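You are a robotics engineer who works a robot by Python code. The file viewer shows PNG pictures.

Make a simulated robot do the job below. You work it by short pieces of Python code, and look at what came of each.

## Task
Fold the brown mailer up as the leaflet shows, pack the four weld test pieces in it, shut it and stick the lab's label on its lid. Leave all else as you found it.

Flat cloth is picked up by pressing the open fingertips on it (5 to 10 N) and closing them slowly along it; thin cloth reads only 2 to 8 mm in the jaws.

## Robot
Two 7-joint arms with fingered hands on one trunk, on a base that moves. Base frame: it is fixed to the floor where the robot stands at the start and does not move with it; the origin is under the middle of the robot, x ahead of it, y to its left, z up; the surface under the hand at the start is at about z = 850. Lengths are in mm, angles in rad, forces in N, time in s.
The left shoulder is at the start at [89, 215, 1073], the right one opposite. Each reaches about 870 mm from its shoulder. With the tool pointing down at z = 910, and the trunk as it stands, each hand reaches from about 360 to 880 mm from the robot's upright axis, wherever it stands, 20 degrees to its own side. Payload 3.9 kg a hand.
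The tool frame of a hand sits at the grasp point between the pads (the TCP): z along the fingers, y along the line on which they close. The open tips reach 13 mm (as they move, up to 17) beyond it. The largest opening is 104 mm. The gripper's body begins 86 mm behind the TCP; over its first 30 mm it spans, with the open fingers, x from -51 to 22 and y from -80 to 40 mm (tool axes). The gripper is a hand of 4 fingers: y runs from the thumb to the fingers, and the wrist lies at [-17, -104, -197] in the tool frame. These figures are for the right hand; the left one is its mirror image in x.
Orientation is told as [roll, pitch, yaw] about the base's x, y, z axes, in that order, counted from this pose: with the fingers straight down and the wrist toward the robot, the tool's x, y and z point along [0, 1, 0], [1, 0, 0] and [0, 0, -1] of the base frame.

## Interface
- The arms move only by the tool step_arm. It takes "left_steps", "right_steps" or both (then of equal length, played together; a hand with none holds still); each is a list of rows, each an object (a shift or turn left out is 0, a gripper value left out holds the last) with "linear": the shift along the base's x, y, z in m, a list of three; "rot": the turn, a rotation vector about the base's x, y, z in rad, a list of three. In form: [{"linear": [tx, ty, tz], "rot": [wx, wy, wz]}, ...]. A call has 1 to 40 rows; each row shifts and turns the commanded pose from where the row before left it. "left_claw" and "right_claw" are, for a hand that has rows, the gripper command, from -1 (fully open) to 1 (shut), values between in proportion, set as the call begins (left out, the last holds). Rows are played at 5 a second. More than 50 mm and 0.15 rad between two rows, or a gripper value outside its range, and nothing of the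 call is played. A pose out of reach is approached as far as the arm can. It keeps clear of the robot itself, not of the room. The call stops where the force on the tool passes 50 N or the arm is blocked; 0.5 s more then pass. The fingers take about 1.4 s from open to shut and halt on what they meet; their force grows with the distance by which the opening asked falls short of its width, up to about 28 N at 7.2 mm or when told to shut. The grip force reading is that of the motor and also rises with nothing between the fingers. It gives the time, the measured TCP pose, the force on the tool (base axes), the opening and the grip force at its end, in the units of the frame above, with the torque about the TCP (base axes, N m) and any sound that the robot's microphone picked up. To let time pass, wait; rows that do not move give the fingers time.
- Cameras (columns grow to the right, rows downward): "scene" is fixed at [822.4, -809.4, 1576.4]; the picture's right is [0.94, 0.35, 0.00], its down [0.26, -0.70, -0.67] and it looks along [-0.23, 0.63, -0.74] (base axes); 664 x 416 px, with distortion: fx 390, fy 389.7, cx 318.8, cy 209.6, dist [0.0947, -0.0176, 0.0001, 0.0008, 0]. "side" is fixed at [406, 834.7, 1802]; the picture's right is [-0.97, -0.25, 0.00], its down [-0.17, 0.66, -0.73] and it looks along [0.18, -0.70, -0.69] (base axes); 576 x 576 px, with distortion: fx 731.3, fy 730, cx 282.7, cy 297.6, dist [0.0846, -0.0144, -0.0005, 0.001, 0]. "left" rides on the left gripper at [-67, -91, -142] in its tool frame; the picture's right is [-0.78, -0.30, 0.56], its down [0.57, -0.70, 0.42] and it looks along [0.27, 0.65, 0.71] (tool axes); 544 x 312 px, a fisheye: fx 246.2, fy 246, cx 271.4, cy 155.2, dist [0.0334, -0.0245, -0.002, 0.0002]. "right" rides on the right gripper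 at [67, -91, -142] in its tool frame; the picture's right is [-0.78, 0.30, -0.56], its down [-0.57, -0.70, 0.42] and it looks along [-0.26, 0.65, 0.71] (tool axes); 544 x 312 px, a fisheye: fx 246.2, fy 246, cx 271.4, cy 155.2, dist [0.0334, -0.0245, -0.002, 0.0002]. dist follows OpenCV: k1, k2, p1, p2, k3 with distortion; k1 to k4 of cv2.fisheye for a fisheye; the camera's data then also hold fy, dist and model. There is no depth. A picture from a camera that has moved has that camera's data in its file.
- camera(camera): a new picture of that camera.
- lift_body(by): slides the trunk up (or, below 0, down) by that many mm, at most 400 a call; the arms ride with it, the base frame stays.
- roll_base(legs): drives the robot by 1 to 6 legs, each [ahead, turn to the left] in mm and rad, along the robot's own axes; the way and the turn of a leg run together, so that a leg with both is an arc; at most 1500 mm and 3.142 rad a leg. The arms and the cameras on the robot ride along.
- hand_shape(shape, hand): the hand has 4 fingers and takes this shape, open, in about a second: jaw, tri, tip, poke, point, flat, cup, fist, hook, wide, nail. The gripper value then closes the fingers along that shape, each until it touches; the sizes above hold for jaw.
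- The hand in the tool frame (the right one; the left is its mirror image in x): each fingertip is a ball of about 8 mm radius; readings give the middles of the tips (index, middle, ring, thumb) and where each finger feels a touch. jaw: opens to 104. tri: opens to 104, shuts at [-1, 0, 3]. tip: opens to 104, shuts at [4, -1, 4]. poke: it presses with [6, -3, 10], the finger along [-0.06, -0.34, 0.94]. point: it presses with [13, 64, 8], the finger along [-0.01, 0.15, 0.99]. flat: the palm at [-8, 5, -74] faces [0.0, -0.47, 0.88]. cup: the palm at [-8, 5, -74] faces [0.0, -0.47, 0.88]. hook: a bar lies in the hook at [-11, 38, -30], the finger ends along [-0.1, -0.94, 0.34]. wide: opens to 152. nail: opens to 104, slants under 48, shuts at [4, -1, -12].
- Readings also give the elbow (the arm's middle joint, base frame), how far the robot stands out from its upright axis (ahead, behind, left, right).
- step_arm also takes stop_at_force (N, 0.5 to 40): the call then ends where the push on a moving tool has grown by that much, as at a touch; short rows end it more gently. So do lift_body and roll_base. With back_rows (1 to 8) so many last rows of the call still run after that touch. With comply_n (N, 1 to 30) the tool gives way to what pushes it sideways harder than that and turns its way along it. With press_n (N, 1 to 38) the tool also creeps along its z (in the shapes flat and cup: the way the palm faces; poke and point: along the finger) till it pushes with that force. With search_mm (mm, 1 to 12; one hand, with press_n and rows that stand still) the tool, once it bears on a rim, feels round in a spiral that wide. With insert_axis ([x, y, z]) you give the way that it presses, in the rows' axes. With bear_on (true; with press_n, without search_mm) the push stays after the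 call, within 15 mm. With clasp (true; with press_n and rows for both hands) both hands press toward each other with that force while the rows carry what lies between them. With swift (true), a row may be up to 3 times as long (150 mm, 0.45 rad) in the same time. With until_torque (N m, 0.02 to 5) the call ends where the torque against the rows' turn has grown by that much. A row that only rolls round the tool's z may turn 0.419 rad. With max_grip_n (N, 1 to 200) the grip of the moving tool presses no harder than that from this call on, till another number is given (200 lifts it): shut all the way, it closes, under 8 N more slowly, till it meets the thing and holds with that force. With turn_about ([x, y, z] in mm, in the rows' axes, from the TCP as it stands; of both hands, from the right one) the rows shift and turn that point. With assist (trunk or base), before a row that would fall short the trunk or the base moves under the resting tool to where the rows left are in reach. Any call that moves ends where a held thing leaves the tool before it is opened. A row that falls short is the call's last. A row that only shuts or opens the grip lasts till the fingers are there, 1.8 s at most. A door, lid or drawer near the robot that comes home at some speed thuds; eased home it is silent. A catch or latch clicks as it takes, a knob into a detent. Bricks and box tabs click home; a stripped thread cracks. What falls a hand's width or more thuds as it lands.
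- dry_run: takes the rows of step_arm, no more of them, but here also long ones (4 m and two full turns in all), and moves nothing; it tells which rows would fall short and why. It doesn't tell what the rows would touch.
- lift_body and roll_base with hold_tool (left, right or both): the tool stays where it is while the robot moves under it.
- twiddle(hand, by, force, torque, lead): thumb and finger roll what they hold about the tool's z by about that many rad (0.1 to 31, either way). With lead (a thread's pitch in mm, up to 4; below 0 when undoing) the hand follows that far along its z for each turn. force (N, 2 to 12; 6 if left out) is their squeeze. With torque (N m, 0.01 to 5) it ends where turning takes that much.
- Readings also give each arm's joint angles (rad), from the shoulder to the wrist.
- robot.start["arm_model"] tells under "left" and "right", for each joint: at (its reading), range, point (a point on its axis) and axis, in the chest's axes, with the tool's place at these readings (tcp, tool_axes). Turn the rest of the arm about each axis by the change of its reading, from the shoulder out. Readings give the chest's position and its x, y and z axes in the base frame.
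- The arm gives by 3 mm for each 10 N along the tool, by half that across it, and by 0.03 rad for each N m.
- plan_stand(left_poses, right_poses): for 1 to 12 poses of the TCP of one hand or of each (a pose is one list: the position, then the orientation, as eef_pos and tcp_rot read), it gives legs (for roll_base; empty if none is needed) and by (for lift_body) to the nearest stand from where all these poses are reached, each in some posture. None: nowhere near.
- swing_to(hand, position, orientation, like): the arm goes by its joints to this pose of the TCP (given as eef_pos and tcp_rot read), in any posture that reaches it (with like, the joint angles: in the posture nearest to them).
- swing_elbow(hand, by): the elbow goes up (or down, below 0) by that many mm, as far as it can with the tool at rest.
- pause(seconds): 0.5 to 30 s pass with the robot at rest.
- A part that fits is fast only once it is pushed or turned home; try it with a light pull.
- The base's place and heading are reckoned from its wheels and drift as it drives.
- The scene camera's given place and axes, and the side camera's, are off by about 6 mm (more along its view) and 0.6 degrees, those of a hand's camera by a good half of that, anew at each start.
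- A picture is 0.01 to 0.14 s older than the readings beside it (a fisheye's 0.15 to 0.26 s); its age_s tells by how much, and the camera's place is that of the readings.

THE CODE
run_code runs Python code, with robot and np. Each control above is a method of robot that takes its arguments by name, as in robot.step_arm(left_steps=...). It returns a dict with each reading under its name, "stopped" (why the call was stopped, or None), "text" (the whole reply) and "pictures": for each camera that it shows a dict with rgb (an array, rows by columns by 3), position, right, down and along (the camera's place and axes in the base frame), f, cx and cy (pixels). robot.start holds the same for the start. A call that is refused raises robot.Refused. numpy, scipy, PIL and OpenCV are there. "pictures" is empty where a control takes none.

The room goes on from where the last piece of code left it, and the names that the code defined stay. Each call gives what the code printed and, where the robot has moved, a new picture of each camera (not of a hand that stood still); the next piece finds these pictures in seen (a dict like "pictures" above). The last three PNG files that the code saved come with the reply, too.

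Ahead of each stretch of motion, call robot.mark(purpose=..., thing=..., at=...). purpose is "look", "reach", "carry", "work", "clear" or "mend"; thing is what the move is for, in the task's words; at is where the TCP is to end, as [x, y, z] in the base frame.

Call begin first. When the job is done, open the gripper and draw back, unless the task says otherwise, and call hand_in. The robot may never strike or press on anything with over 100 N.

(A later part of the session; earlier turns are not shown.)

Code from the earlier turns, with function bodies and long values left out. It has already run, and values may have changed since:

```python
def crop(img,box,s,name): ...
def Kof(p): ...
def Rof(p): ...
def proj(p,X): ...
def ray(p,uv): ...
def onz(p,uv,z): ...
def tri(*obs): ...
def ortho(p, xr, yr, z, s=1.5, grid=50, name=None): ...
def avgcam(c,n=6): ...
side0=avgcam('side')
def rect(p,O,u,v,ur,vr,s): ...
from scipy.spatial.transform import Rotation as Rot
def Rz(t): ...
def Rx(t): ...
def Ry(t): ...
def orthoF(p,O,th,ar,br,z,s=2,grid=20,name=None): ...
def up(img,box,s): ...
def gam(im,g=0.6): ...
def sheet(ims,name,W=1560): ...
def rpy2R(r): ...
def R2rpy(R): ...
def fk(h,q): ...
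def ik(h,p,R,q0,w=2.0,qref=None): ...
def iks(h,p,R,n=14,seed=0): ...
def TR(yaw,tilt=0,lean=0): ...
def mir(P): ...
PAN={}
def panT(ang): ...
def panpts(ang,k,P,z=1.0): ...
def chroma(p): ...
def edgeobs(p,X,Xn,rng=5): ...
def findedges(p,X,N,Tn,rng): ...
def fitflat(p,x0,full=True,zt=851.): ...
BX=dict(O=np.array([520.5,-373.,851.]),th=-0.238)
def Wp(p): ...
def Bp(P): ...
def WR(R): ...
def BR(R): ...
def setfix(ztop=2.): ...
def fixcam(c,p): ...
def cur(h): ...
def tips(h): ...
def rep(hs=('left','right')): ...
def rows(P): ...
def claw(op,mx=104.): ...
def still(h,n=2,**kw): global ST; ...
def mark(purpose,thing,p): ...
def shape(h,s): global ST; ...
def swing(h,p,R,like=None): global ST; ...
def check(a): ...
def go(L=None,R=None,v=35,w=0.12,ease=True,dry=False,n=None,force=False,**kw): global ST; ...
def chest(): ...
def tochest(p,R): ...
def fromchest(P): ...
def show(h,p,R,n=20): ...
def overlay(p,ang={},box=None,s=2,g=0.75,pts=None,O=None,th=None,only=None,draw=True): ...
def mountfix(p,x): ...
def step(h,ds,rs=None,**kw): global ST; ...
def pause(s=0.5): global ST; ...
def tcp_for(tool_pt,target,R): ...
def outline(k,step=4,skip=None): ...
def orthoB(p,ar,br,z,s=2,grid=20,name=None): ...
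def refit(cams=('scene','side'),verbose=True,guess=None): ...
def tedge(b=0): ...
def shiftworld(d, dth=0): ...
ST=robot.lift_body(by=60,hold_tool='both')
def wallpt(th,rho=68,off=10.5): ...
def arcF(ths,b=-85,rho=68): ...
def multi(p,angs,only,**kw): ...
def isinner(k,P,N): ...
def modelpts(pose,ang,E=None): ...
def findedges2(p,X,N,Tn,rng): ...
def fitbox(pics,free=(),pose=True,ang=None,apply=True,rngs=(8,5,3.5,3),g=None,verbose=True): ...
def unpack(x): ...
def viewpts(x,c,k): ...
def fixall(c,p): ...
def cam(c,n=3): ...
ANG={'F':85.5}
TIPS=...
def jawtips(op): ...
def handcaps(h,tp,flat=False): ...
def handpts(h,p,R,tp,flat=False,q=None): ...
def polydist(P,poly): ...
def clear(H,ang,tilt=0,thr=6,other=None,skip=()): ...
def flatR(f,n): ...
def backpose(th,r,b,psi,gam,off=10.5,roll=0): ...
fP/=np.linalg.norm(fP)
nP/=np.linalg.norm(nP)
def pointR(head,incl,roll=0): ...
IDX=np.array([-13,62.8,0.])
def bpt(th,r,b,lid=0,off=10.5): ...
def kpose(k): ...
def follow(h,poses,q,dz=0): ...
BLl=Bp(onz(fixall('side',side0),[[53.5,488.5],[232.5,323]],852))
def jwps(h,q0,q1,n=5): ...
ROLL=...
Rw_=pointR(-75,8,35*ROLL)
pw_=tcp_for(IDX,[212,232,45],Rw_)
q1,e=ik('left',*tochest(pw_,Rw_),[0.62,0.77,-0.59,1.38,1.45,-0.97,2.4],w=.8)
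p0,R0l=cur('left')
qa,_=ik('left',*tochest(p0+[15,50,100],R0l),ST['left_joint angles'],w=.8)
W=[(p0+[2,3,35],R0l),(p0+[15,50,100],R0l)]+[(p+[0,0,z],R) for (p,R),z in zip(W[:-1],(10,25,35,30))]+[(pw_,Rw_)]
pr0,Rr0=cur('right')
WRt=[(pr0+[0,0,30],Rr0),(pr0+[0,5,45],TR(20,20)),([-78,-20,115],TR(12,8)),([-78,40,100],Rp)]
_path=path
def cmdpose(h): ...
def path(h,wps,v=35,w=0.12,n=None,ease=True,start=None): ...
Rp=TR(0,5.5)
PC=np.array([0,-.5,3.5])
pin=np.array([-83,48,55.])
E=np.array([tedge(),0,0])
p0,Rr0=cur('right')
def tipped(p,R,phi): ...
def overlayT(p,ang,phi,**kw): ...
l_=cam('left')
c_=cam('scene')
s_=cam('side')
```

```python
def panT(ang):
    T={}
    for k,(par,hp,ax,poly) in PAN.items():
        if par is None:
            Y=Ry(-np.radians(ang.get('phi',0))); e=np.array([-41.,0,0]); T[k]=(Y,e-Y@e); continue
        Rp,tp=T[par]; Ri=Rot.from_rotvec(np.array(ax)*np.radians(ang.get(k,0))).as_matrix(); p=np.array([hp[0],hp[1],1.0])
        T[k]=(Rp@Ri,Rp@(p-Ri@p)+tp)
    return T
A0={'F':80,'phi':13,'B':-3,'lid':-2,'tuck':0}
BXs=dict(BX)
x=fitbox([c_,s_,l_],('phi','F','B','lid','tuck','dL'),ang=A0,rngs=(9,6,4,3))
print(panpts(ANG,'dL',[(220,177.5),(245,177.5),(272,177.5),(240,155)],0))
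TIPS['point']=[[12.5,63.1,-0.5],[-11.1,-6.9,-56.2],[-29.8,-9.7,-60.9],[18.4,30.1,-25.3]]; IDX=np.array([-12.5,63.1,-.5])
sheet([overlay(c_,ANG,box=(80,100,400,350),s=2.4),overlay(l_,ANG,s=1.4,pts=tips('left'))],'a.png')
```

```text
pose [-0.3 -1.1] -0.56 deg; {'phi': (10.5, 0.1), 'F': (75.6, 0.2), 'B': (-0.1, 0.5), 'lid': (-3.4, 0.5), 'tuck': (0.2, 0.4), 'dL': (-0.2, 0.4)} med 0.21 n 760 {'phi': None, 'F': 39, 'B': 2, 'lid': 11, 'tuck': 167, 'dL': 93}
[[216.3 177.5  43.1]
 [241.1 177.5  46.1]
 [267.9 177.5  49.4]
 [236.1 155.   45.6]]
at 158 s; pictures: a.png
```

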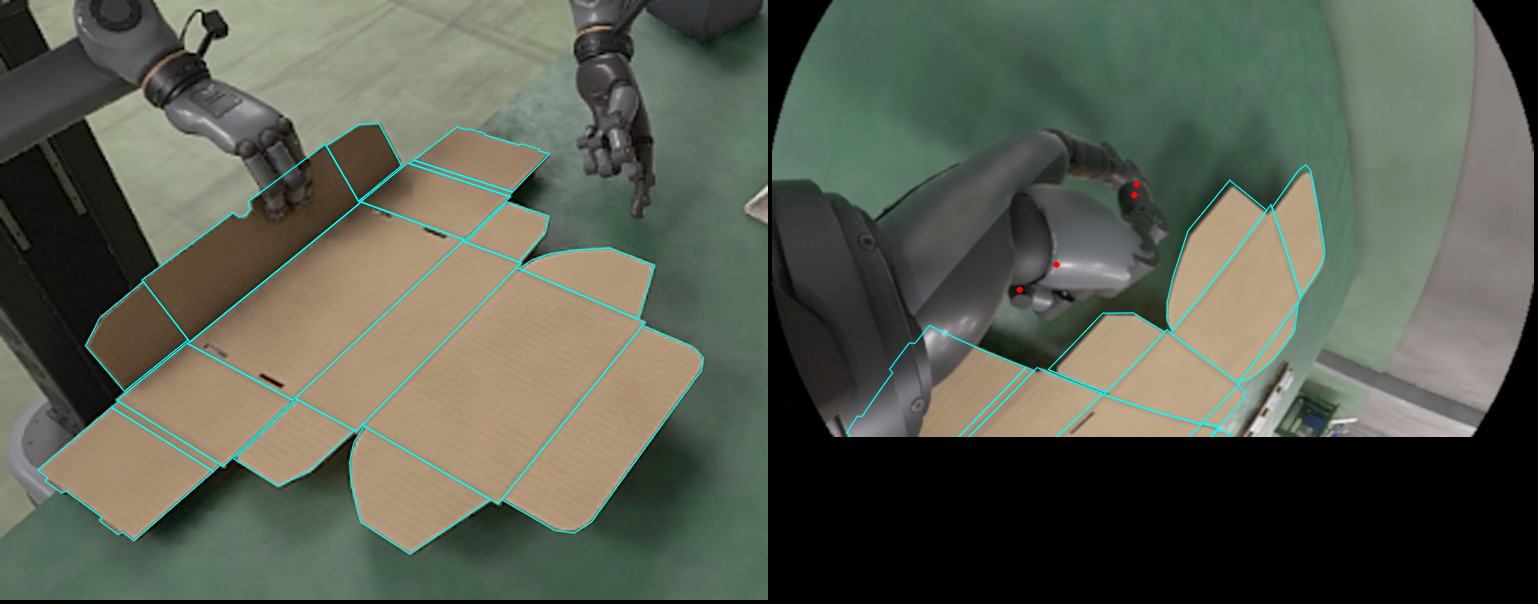

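```python
def lidpose(ang,a,b,psi,gam,lag,off=9.5,k='dL'):
    R,t=panT(ang)[k]; c=R@np.array([a,b,-off])+t; Rl=panT(ang)['lid'][0]; er,eb,en=Rl.T
    psi,gam=np.radians([psi,gam]); g=np.sin(psi)*er-np.cos(psi)*eb; f=np.cos(gam)*g-np.sin(gam)*en; n=np.sin(gam)*g+np.cos(gam)*en
    n=Rot.from_rotvec(f*np.radians(-lag)).apply(n); Rr=np.c_[f,n,np.cross(f,n)]@np.c_[fP,nP,np.cross(fP,nP)].T
    return tcp_for(IDX,c,Rr),Rr
A_in=dict(ANG); pin_=lidpose(A_in,230,156,18,2,-8,off=17); pre_=lidpose(A_in,218,196,18,4,-12,off=16)
Rh=TR(0,5); ph=tcp_for(TIPS['jaw'][1],[-9,66,11],Rh); Hh=handpts('right',ph,Rh,TIPS['jaw'])
ARC=[({'F':84,'B':t,'lid':l,'dL':d},a,b,psi,gam,lag) for t,l,d,a,b,psi,gam,lag in[(8,5,4,230,156,18,2,-6),(22,8,7,229,156,15,3,-5),(40,8,7,228,156,10,3,0),(60,8,7,226,156,3,3,3),(80,8,7,222,155,-5,3,6),(100,7,7,214,151,-14,3,10),(115,6,6,205,146,-20,3,12),(129,6,6,198,142,-25,3,14)]]
poses=[pre_,pin_]+[lidpose(*k) for k in ARC]; angs=[A_in,A_in]+[k[0] for k in ARC]
F=follow('left',poses,ST['left_joint angles'])
for (p,R),a,(q,e,pts) in zip(poses,angs,F):
    print(round(a['B']),'tip',p+R@IDX,np.round(q,2).tolist(),round(e,1),'elb',pts[3],'wr',pts[5]); print('     ',clear(handpts('left',p,R,TIPS['point'],q=pts),a,other=Hh,thr=7),'| hold',clear(Hh,a,skip=[(n,k) for n in('index','middle','ring') for k in('base','table')]))
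go(L=poses,dry=True,v=25)
```

```text
0 tip [216.2 196.   26.9] [0.4, 0.69, -0.24, 1.26, 1.74, -1.05, 1.51] 0.0 elb [-262.9  359.9  230.2] wr [ 81.  377.7 153.5]
      {} | hold {}
0 tip [228.2 156.   27.5] [0.47, 0.63, -0.27, 1.2, 1.73, -1.05, 1.57] 0.0 elb [-243.4  341.7  229.7] wr [100.5 345.  151.2]
      {'index/dL': -2.0, 'thumb/dL': 3.4} | hold {}
8 tip [228.9 156.6  21.8] [0.44, 0.6, -0.24, 1.18, 1.75, -1.03, 1.46] 0.0 elb [-248.5  337.1  222.6] wr [ 92.8 347.  134. ]
      {'index/dL': -6.7} | hold {}
22 tip [215.7 156.9  63.4] [0.31, 0.61, -0.15, 1.37, 1.78, -0.98, 1.23] 0.0 elb [-284.7  346.6  207.2] wr [ 61.8 350.8 141.2]
      {'index/dL': -5.6} | hold {}
40 tip [189.  156.9 102.6] [0.2, 0.61, -0.06, 1.51, 1.84, -1.01, 1.0] 0.0 elb [-314.   353.1  198.8] wr [ 35.6 360.2 152.5]
      {'index/dL': -5.3} | hold {}
60 tip [146.7 156.9 133.1] [0.06, 0.59, 0.03, 1.67, 1.86, -1.03, 0.7] 0.0 elb [-354.8  354.6  188.3] wr [ -3.6 367.  158. ]
      {'index/dL': -5.3} | hold {}
80 tip [ 97.3 155.9 145.1] [-0.1, 0.55, 0.1, 1.82, 1.86, -1.03, 0.37] 0.0 elb [-403.4  347.6  178.8] wr [-52.2 367.9 153.9]
      {'index/dL': -5.5} | hold {}
100 tip [ 50.7 152.  136.3] [-0.27, 0.47, 0.14, 1.96, 1.82, -0.99, 0.03] 0.0 elb [-456.2  327.9  172.2] wr [-106.6  358.4  136.3]
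      {'thumb/dL': 4.8, 'index/dL': -7.2, 'index1/dL': 6.4} | hold {}
115 tip [ 23.2 146.9 118.4] [-0.37, 0.35, 0.15, 1.97, 1.84, -0.98, -0.31] 0.0 elb [-486.5  296.2  164.9] wr [-142.9  345.7  102.5]
      {'thumb/dL': 5.1, 'index/dL': -9.6, 'index1/dL': -0.1} | hold {}
129 tip [  1.6 142.9  97.4] [-0.41, 0.21, 0.19, 1.89, 1.91, -1.03, -0.7] 0.0 elb [-500.3  256.8  156.8] wr [-170.8  332.6   56.9]
      {'thumb/eFL': 3.7, 'thumb1/eFL': -1.8, 'thumb/dL': 4.9, 'index/dL': -9.9, 'index1/dL': -5.2} | hold {}
27 ['every row is in reach']
at 158 s; pictures: scene, side
```

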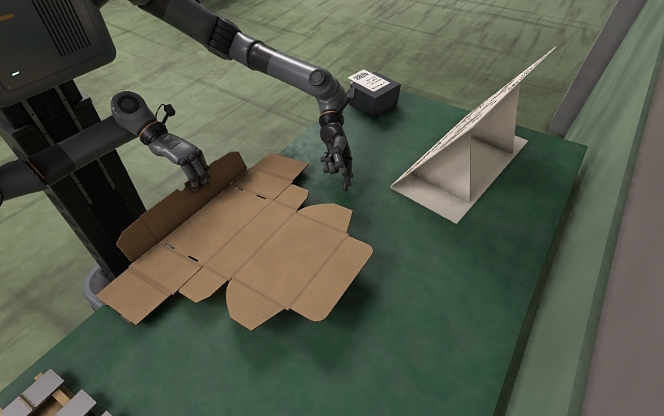

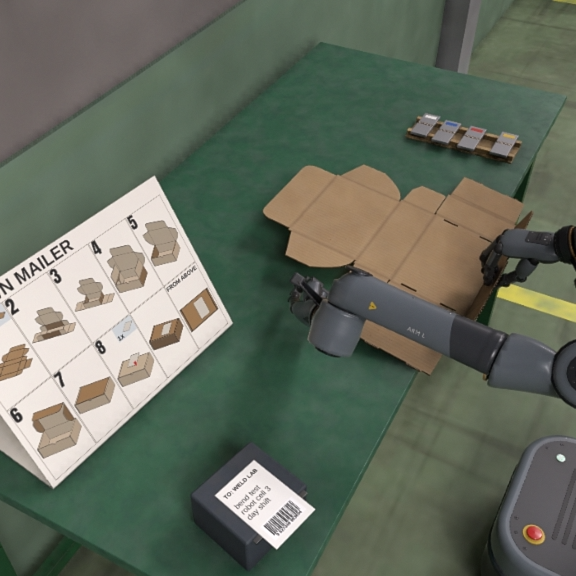

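```python
pre_=lidpose(A_in,218,196,18,0,-10,off=19); pin_=lidpose(A_in,230,156,18,-2,-6,off=19); pin2=lidpose(A_in,230,156,18,-2,-6,off=11)
mark('reach','brown mailer',pin2[0])
go(L=[pre_,pin_,pin2],v=12); rep(['left'])
l_=cam('left');c_=cam('scene')
sheet([overlay(c_,ANG,box=(260,130,400,270),s=5,pts=tips('left'),draw=False),overlay(l_,ANG,box=(150,60,400,290),s=3,draw=False)],'a.png')
```

```text
t 160.1 stopped: None
left p [199.  159.5  91.3] rpy [-133.4   71.8  -26.1] F [0.4 0.1 0.4] open 0.0 grip 0.0 q [0.47, 0.61, -0.23, 1.16, 1.79, -1.09, 1.53] elb [-237.8  338.   226.9]
   tips [[228.0, 155.3, 34.1], [171.8, 209.8, 83.3], [152.6, 208.8, 80.7], [217.6, 185.0, 61.4]]
  > right_touch: [[6.6, -1.4, 4.1], [-10.6, -1.6, 3.6], [-29.9, -1.9, 0.6], [-0.7, -3.7, 2.1]]
  > left joints allow a turn about the tool's z of: [1.745, -0.524]
at 160 s; pictures: scene, left, side, a.png
```

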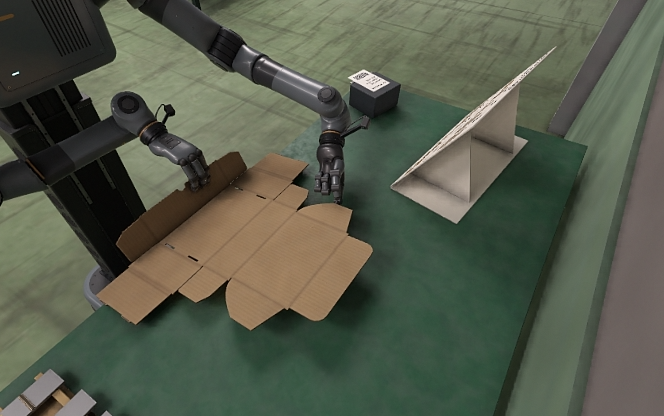

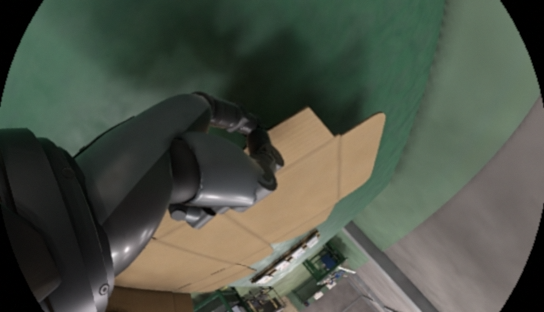

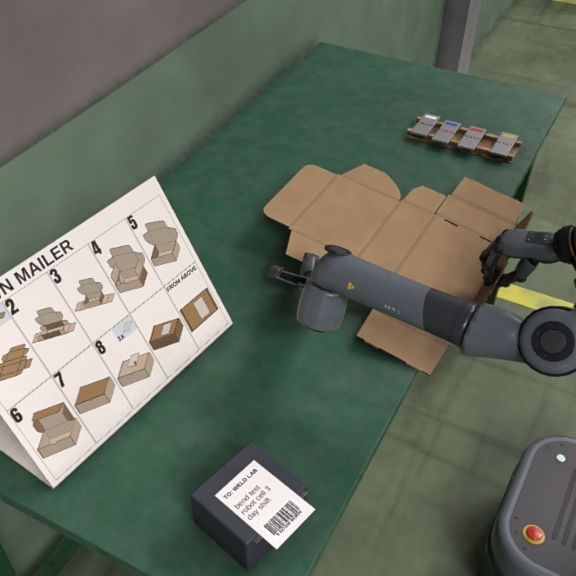

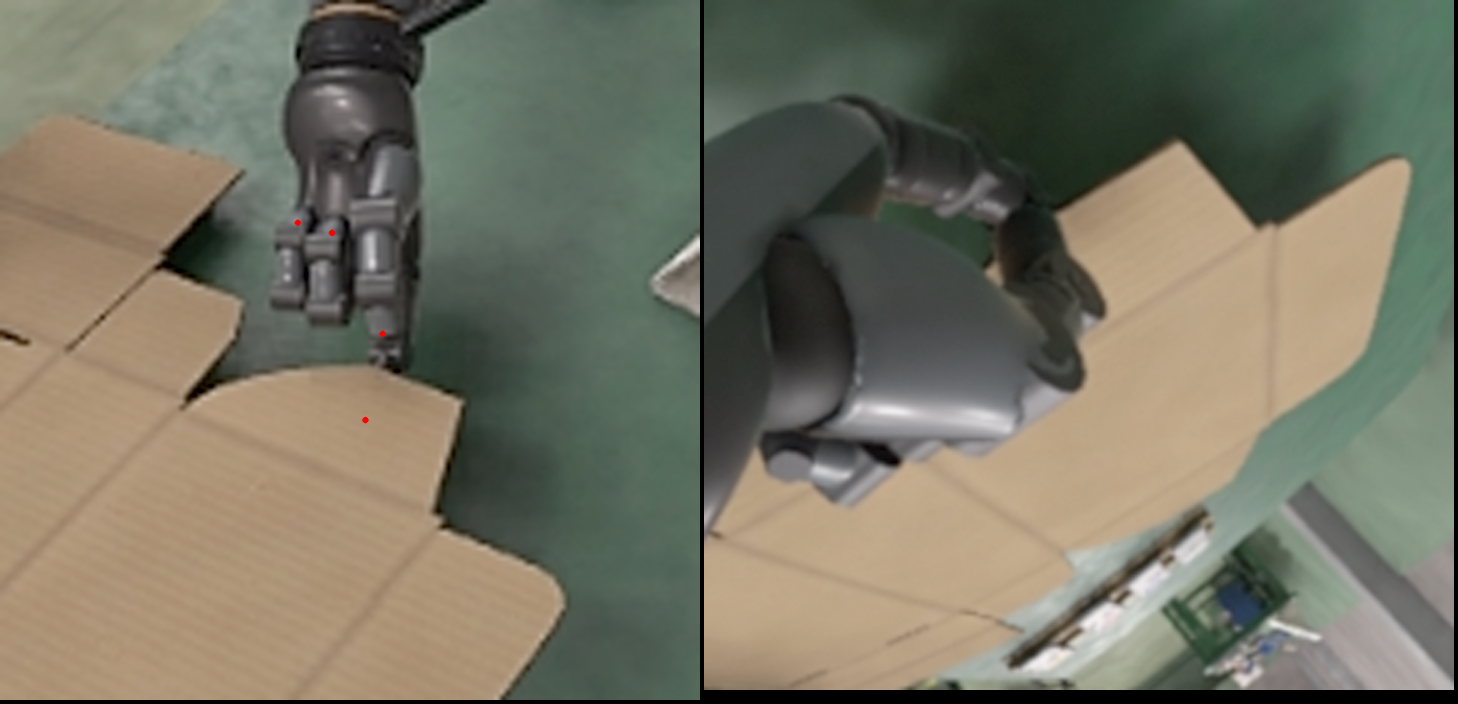

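```python
mark('work','brown mailer',ph)
p0,Rr0=cur('right')
go(R=[tipped(p0,Rr0,-2.5)],v=6,w=.04)
still('right',1,right_claw=-1,max_grip_n=200)
go(R=[(ph+[-8,-6,22],TR(0,8)),(ph+[0,0,1],Rh)],v=10,w=.06)
still('right',5,press_n=30,bear_on=True); rep()
l_=cam('left');c_=cam('scene');s_=cam('side');r_=cam('right')
ANG.update(phi=0,F=84,B=11,lid=3,dL=4)
x=fitbox([c_,s_],('phi','F','B','lid','dL'))
sheet([overlay(c_,ANG,box=(80,100,400,350),s=2.4),overlay(s_,ANG,box=(240,130,560,400),s=2.4),overlay(r_,ANG,s=1.4),overlay(l_,ANG,s=1.4)],'a.png')
```

```text
t 166.8 stopped: None
left p [196.6 158.7  91.7] rpy [-132.8   71.8  -25.5] F [ 1.5  0.5 -2. ] open 0.2 grip 0.0 q [0.47, 0.61, -0.23, 1.16, 1.79, -1.09, 1.53] elb [-241.   336.6  226.6]
   tips [[226.1, 154.1, 34.7], [169.5, 209.0, 83.8], [150.2, 208.0, 81.2], [215.3, 184.2, 62.0]]
right p [-69.5  76.9   4.2] rpy [ 0.1 -8.5 -0.6] F [-8.7 -4.4 24. ] open 95.8 grip 0.0 q [0.18, 0.08, -1.22, 1.68, -0.57, -1.42, 1.3] elb [-349.2 -244.1  137.6]
   tips [[-10.8, 88.2, 10.4], [-9.6, 65.3, 10.4], [-11.0, 41.3, 13.4], [-128.3, 78.7, -6.0]]
  > left_mean force: [0.55, 0.25, -1.31]
  > left_touch: [[-12.7, 56.7, 3.2], -, -, -]
  > right_mean force: [-5.76, -1.96, 16.97]
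  > right_still pressing with: 30
  > right_touch: [-, [-12.3, 64.2, 10.8], -, -]
  > right joints allow a turn about the tool's z of: [0.349, -4.712]
pose [0.3 0.3] -0.44 deg; {'phi': (-0.0, 0.1), 'F': (79.7, 0.3), 'B': (10.9, 0.5), 'lid': (2.8, 0.5), 'dL': (11.8, 0.4)} med 0.13 n 583 {'phi': None, 'F': 38, 'B': 0, 'lid': 5, 'dL': 51}
at 168 s; pictures: scene, right, left, side, a.png
```

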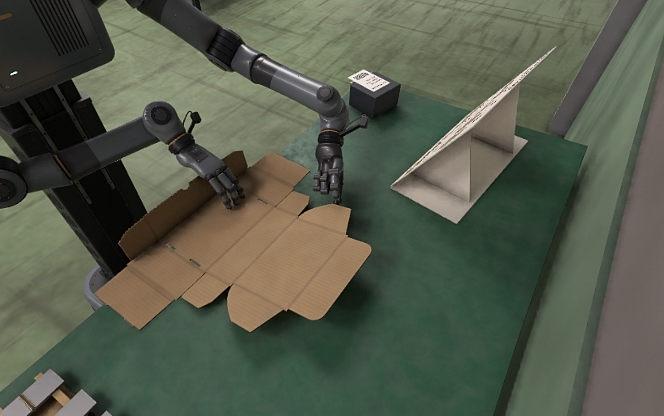

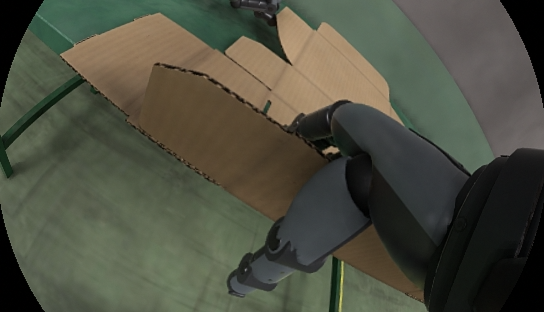

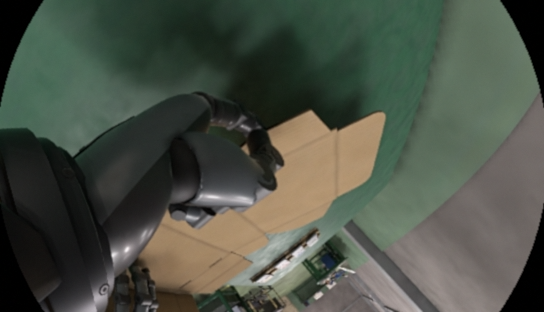

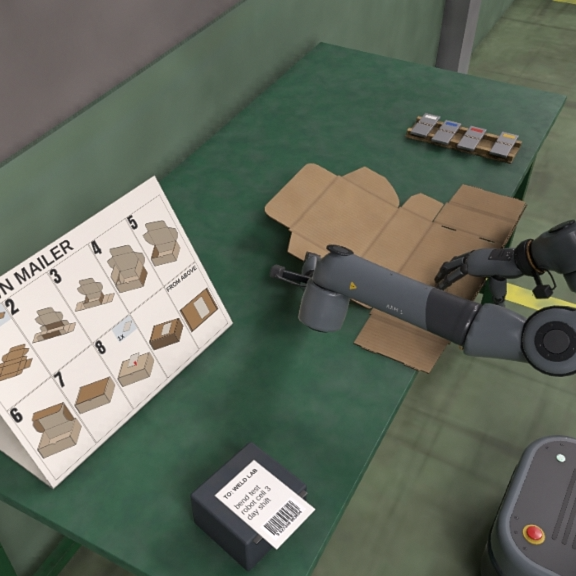

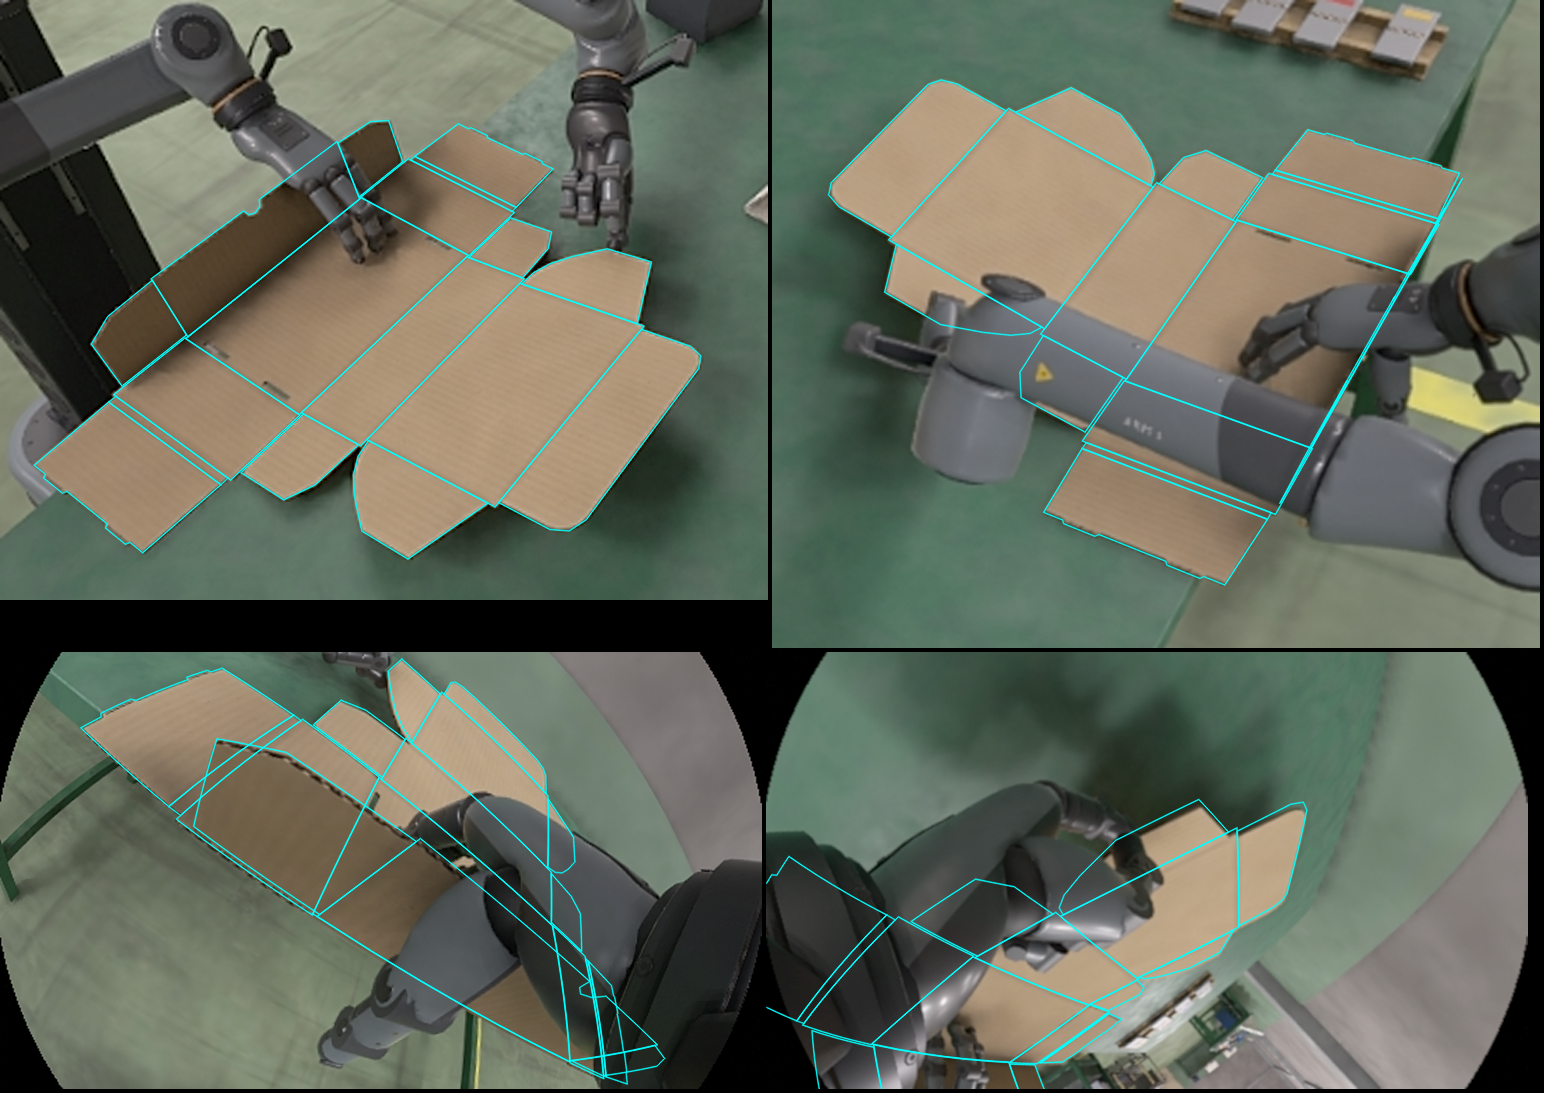

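```python
pause(); rep(); 
def cop(h):
    F=np.array(ST[h+'_ft_force'])@Rz(BX['th']); M=np.array(ST[h+'_torque'])@Rz(BX['th'])*1000; p=cur(h)[0]
    r=np.cross(F,M)/(F@F); t=(2-(p+r)[2])/F[2]; return p+r+F*t,F,M
print(cop('right'))
r_=cam('right'); c_=cam('scene',6); s_=cam('side',6)
sheet([overlay(c_,box=(170,130,270,230),s=7,draw=False),overlay(s_,box=(420,220,540,330),s=6,draw=False),overlay(r_,box=(240,80,380,220),s=5,draw=False,g=.55)],'a.png')
```

```text
t 170.3 stopped: None
left p [194.  159.4  94. ] rpy [-133.4   71.8  -25.8] F [ 0.4  1.2 -1.5] open 0.2 grip 0.0 q [0.47, 0.61, -0.23, 1.16, 1.79, -1.09, 1.54] elb [-243.9  334.5  226.6]
   tips [[223.8, 154.8, 38.2], [166.5, 209.5, 86.0], [147.3, 208.3, 83.4], [212.5, 184.9, 64.1]]
right p [-69.9  76.2   4.7] rpy [ 0.1 -9.3 -0.3] F [-7.5 -5.4 28.6] open 94.3 grip 0.1 q [0.18, 0.08, -1.22, 1.67, -0.58, -1.42, 1.31] elb [-345.8 -247.1  138.9]
   tips [[-10.9, 87.9, 12.3], [-9.8, 64.8, 10.7], [-11.3, 40.9, 14.6], [-128.6, 77.7, -6.3]]
  > left_mean force: [0.71, 0.53, -1.31]
  > left_touch: [[-12.4, 55.5, 2.6], -, -, -]
  > right_mean force: [-8.58, -2.46, 29.26]
  > right_still pressing with: 30
  > right_touch: [-, [-10.4, 62.9, 11.6], -, -]
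(array([-4.8, 64.8,  2. ]), array([-7.5, -5.4, 28.6]), array([ -351. , -1850.1,  -400. ]))
at 172 s; pictures: scene, left, side, a.png
```

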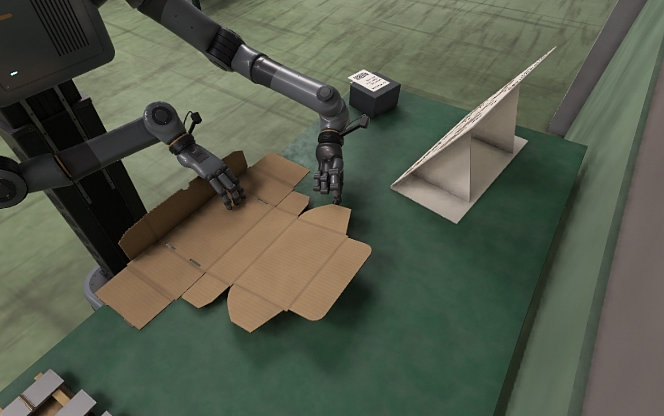

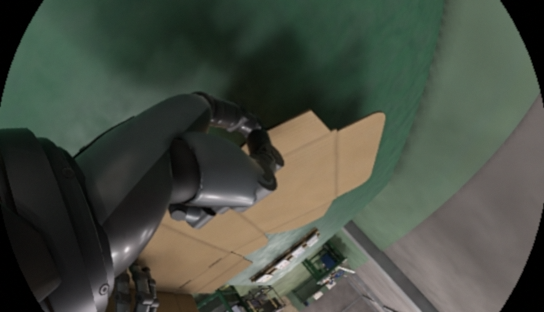

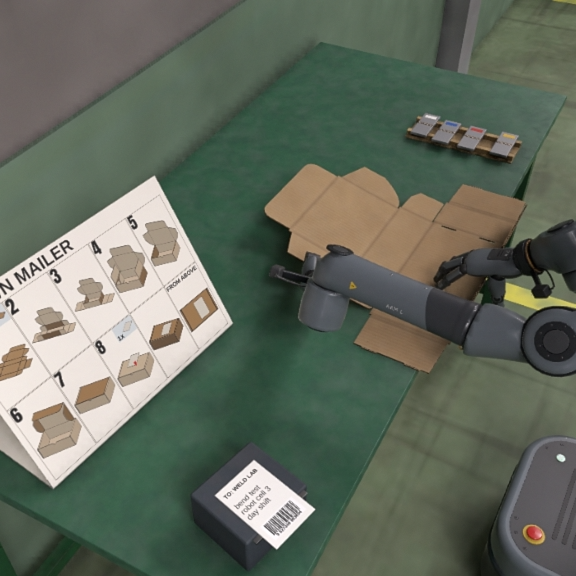

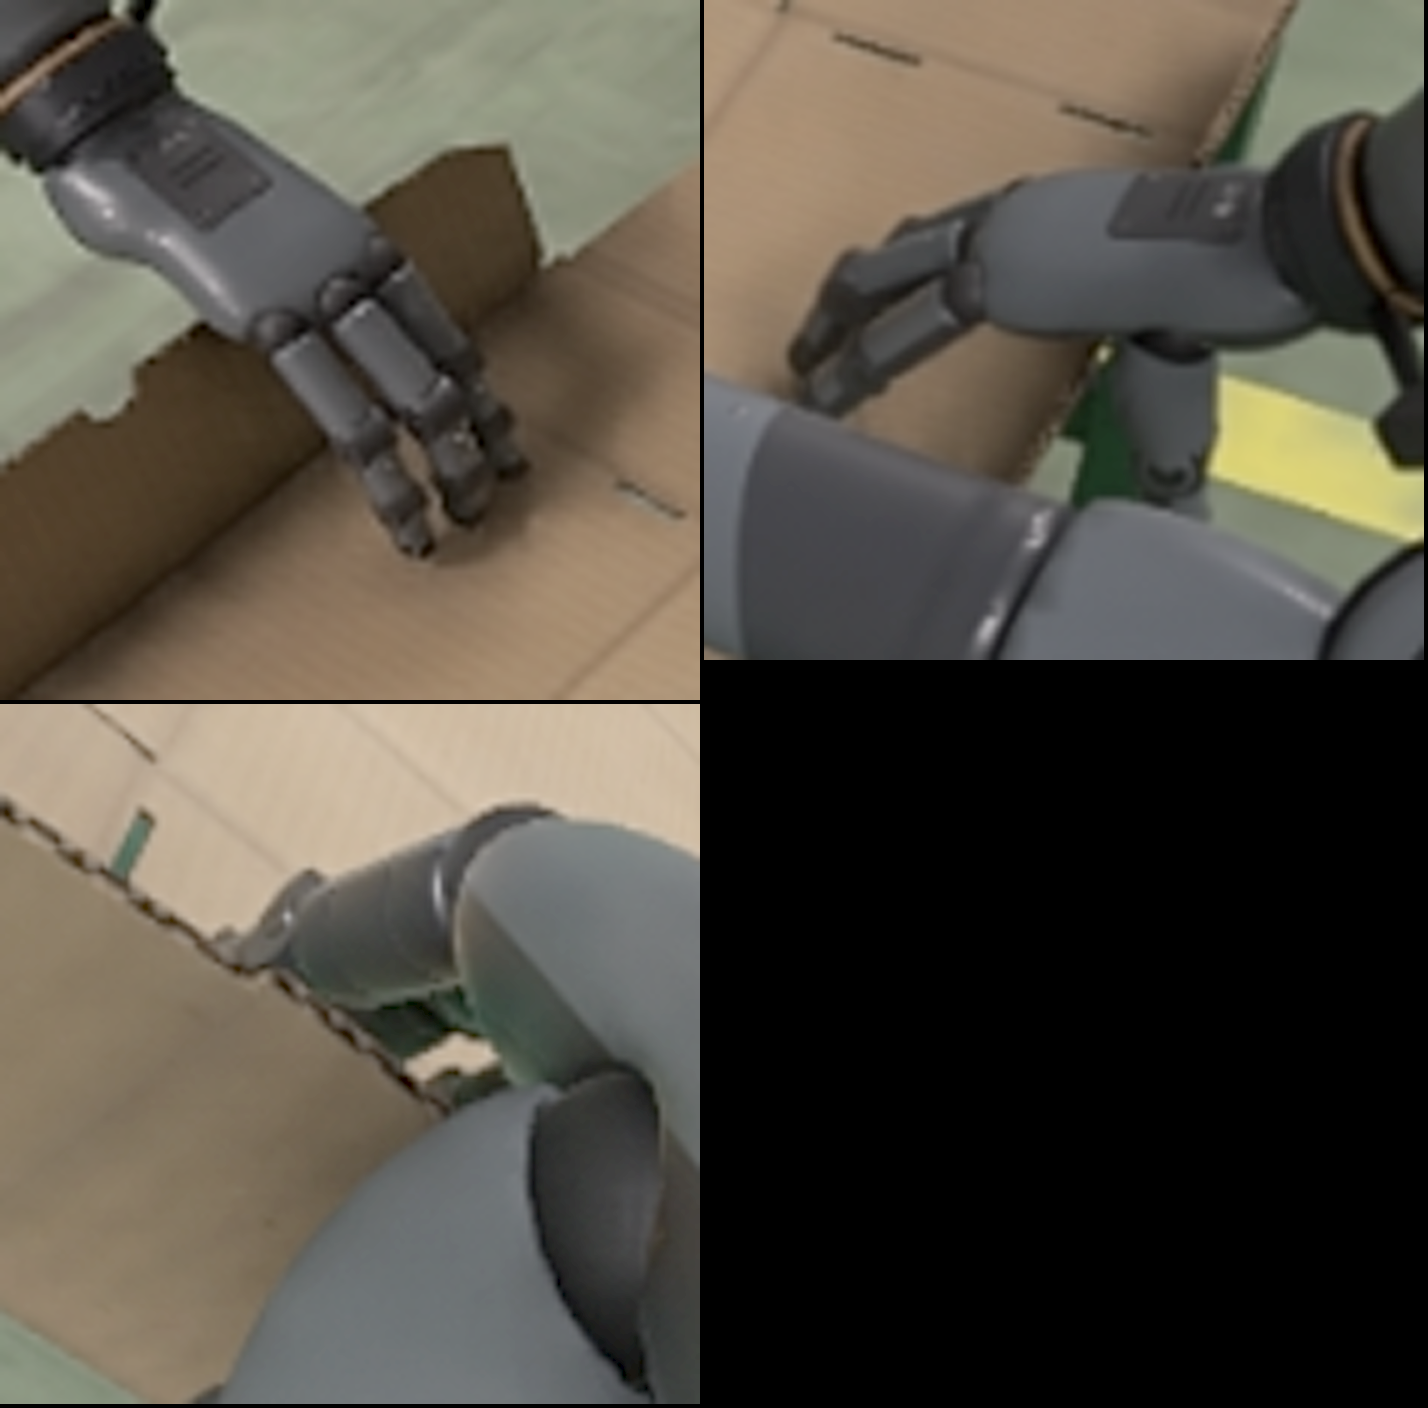

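```python
Rh=TR(0,2,-5); print((Rh@np.array(TIPS['jaw']).T).T)
ph=tcp_for(TIPS['jaw'][1],[-9,103,11],Rh)
Hh=handpts('right',ph,Rh,TIPS['jaw'])
ARC=[({'F':82,'B':t,'lid':l,'dL':d},a,b,psi,gam,lag) for t,l,d,a,b,psi,gam,lag in[(22,8,16,229,158,15,2,-5),(40,8,17,228,158,10,2,0),(60,8,17,226,158,3,2,4),(80,8,17,223,157,-4,2,10),(100,8,17,219,155,-10,2,16),(115,7,16,215,153,-14,2,22),(128,7,16,212,151,-16,2,27)]]
poses=[lidpose(*k) for k in ARC]; angs=[k[0] for k in ARC]
F=follow('left',poses,ST['left_joint angles'])
for (p,R),a,(q,e,pts) in zip(poses,angs,F):
    print(round(a['B']),'tip',p+R@IDX,round(e,1),'wr',pts[5],clear(handpts('left',p,R,TIPS['point'],q=pts),a,other=Hh,thr=9),'| hold',clear(Hh,a,skip=[(n,k) for n in('index','middle','ring') for k in('base','table','SL')]))
mark('mend','brown mailer',ph)
p0,Rr0=cur('right')
go(R=[(p0+[0,0,14],TR(0,5)),(ph+[0,-6,14],Rh),(ph+[0,0,1],Rh)],v=10,w=.06)
still('right',6,press_n=28,bear_on=True); pause(); rep(); print(cop('right'))
```

```text
[[ 59.1  11.7  -2. ]
 [ 60.1 -11.3  -0.9]
 [ 59.9 -34.9   5.1]
 [-59.9  -0.1  -3.1]]
22 tip [211.7 159.   70.3] 0.0 wr [ 59.1 355.3 144.5] {'index/dL': -1.9, 'thumb/dL': 8.9} | hold {}
40 tip [182.4 159.  108.5] 0.0 wr [ 31.4 364.7 155.6] {'index/dL': -1.5} | hold {}
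60 tip [138.4 159.  136.4] 0.0 wr [ -7.9 371.7 162.2] {'index/dL': -1.4, 'thumb/dL': 8.6} | hold {}
80 tip [ 88.6 158.  146.4] 0.0 wr [-57.7 371.8 161.2] {'index/dL': -1.4, 'thumb/dL': 6.2} | hold {}
100 tip [ 39.9 156.1 138.2] 0.0 wr [-113.7  365.2  136.9] {'index/dL': -1.4, 'thumb/dL': 2.3} | hold {}
115 tip [  9.9 154.2 122. ] 0.0 wr [-152.6  356.2  108.7] {'index/dL': -2.4, 'thumb/dL': -1.2} | hold {}
128 tip [-13.1 152.3 102.2] 0.0 wr [-179.7  348.3   67.5] {'thumb/dL': -3.8, 'index/dL': -2.3, 'index1/dL': 6.6} | hold {}
t 176.5 stopped: None
left p [194.6 161.3  92.3] rpy [-133.4   71.8  -25.8] F [ 1.7  0.1 -1.1] open 95.9 grip 0.0 q [0.47, 0.61, -0.23, 1.16, 1.79, -1.09, 1.53] elb [-243.9  334.5  226.6]
   tips [[224.8, 156.4, 35.8], [167.2, 211.4, 84.3], [147.9, 210.2, 81.7], [213.1, 186.8, 62.4]]
right p [-69.1 113.1  11.7] rpy [-4.8 -1.2  0. ] F [-6.5 -4.  28.2] open 93.9 grip 0.0 q [0.39, -0.04, -1.26, 1.54, -0.32, -1.61, 1.32] elb [-293.3 -206.1  158.3]
   tips [[-9.6, 124.9, 10.0], [-9.0, 102.0, 10.6], [-9.6, 78.3, 16.3], [-128.7, 114.2, 9.0]]
  > left_mean force: [1.12, 0.08, -1.3]
  > left_touch: [[-11.7, 55.9, 1.8], -, -, -]
  > right_mean force: [-8.01, -1.57, 27.94]
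  > right_still pressing with: 28
  > right_touch: [-, [-7.1, 63.2, 11.5], -, -]
(array([ -5.4, 106.6,   2. ]), array([-6.5, -4. , 28.2]), array([ -226.3, -1734.6,  -280. ]))
at 177 s; pictures: scene, right, left, side
```

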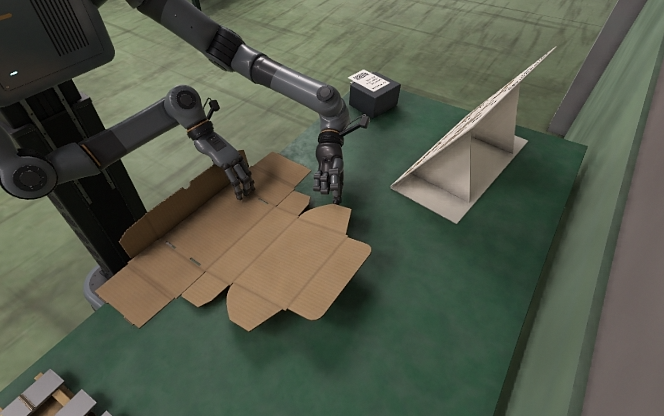

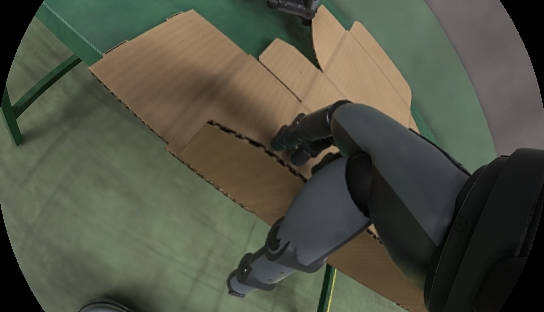

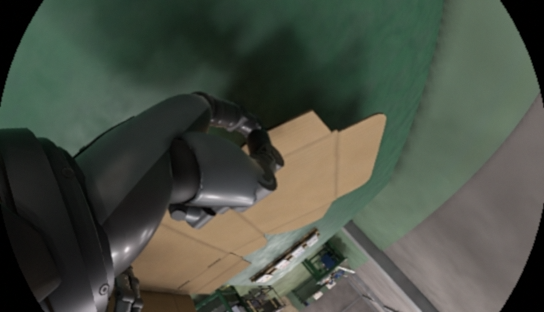

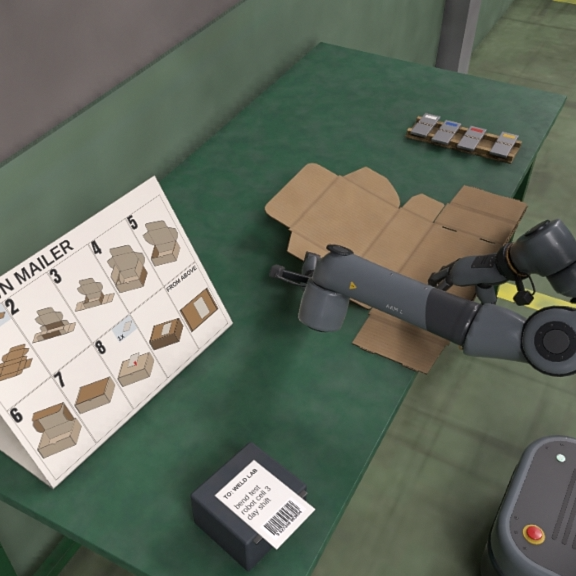

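```python
ta=(Wp(tips('right')[1]+[3,3,-8])-Wp(cur('right')[0])).tolist()
step('right',[[0,0,0]]*4,[[-1.1,0,0]]*3+[[0,0,0]],press_n=28,bear_on=True,turn_about=ta); pause(); rep(['right']); print(cop('right'))
c_=cam('scene');s_=cam('side'); x=fitbox([c_,s_],('phi','F','B','lid','dL')); print(tips('left'))
```

```text
t 180.4 stopped: None
right p [-70.3 114.1  11.4] rpy [-8.  -1.5 -0.2] F [-6.6 -3.9 29.7] open 94.4 grip 0.2 q [0.42, -0.08, -1.28, 1.5, -0.32, -1.65, 1.31] elb [-287.1 -200.2  162.6]
   tips [[-13.5, 125.2, 8.2], [-10.3, 102.1, 10.4], [-10.9, 79.3, 18.3], [-129.9, 115.2, 8.2]]
  > left_mean force: [0.79, 0.62, -1.38]
  > left_touch: [[-12.2, 57.3, 2.5], -, -, -]
  > right_mean force: [-6.25, -1.93, 28.22]
  > right_still pressing with: 28
  > right_touch: [[13.4, 56.8, 8.8], [-6.9, 62.9, 12.4], -, -]
(array([ -6.5, 107.5,   2. ]), array([-6.6, -3.9, 29.7]), array([ -222.8, -1826.7,  -330. ]))
pose [-0.6  2.6] -0.61 deg; {'phi': (-0.0, 0.1), 'F': (79.5, 0.3), 'B': (11.0, 0.5), 'lid': (3.0, 0.5), 'dL': (11.6, 0.4)} med 0.13 n 578 {'phi': None, 'F': 47, 'B': 0, 'lid': 5, 'dL': 51}
[[223.1 156.3  34.4]
 [165.5 210.8  84.2]
 [146.2 209.4  81.7]
 [211.7 186.8  62.2]]
at 181 s; pictures: scene, right, side
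```

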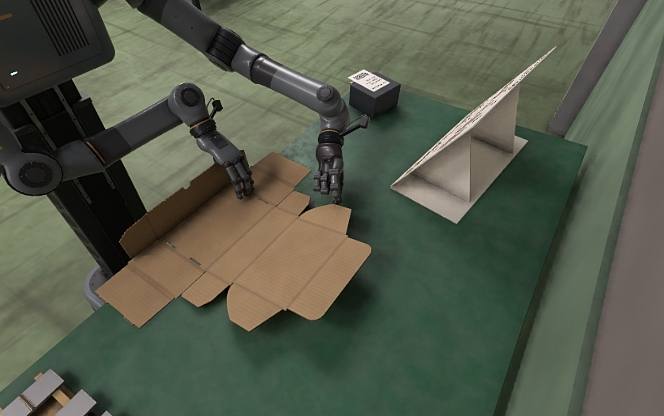

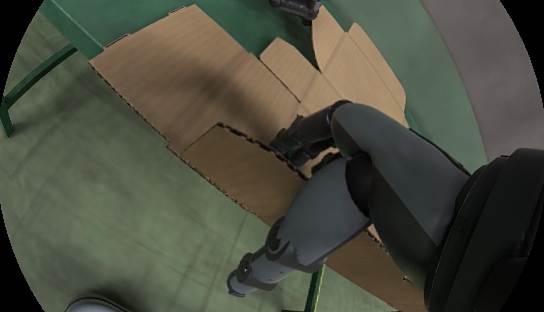

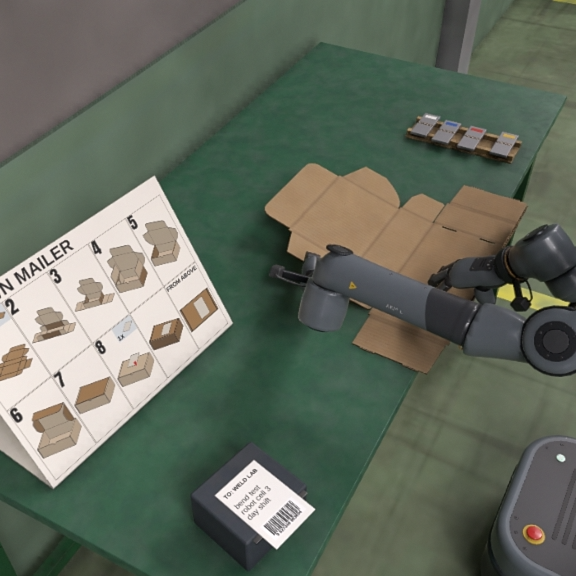

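```python
poses=[lidpose(*k) for k in ARC]
mark('work','brown mailer',poses[2][0])
go(L=poses[:3],v=14,w=.09); rep()
c_=cam('scene');s_=cam('side');r_=cam('right'); ANG.update(B=60,lid=8,dL=17)
x=fitbox([c_,s_],('F','B','lid','dL'),rngs=(10,7,4,3))
sheet([overlay(c_,ANG,box=(80,80,400,350),s=2.4),overlay(s_,ANG,box=(240,100,560,400),s=2.2,pts=tips('left'))],'a.png')
```

```text
t 184.9 stopped: None
left p [ 76.2 164.  152.4] rpy [-96.1  25.6  -7.8] F [ 1.8  0.9 -0.6] open 96.0 grip 0.1 q [0.08, 0.62, 0.03, 1.65, 1.91, -1.08, 0.7] elb [-353.8  350.5  193.5]
   tips [[137.2, 156.9, 136.8], [70.2, 220.0, 140.0], [59.9, 224.2, 124.0], [113.5, 186.3, 153.5]]
right p [-70.  111.1  12.8] rpy [-6.9 -1.7  0.4] F [-2.6 -3.5 30.2] open 93.9 grip 0.1 q [0.41, -0.07, -1.27, 1.51, -0.32, -1.64, 1.31] elb [-287.6 -207.9  162.8]
   tips [[-15.3, 123.3, 8.7], [-9.9, 99.8, 11.7], [-10.3, 76.8, 19.1], [-129.6, 111.8, 9.5]]
  > left_touch: [[-11.1, 56.7, 3.0], -, -, -]
  > right_still pressing with: 28
  > right_touch: [[16.6, 60.0, 8.5], [-6.2, 62.2, 12.0], -, -]
  > left joints allow a turn about the tool's z of: [1.571, -1.92]
pose [0.2 0.2] -0.02 deg; {'F': (80.1, 0.3), 'B': (56.3, 0.4), 'lid': (8.5, 0.5), 'dL': (23.7, 0.4)} med 0.18 n 398 {'F': 49, 'B': 0, 'lid': 6, 'dL': 20}
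at 186 s; pictures: scene, left, side, a.png
```

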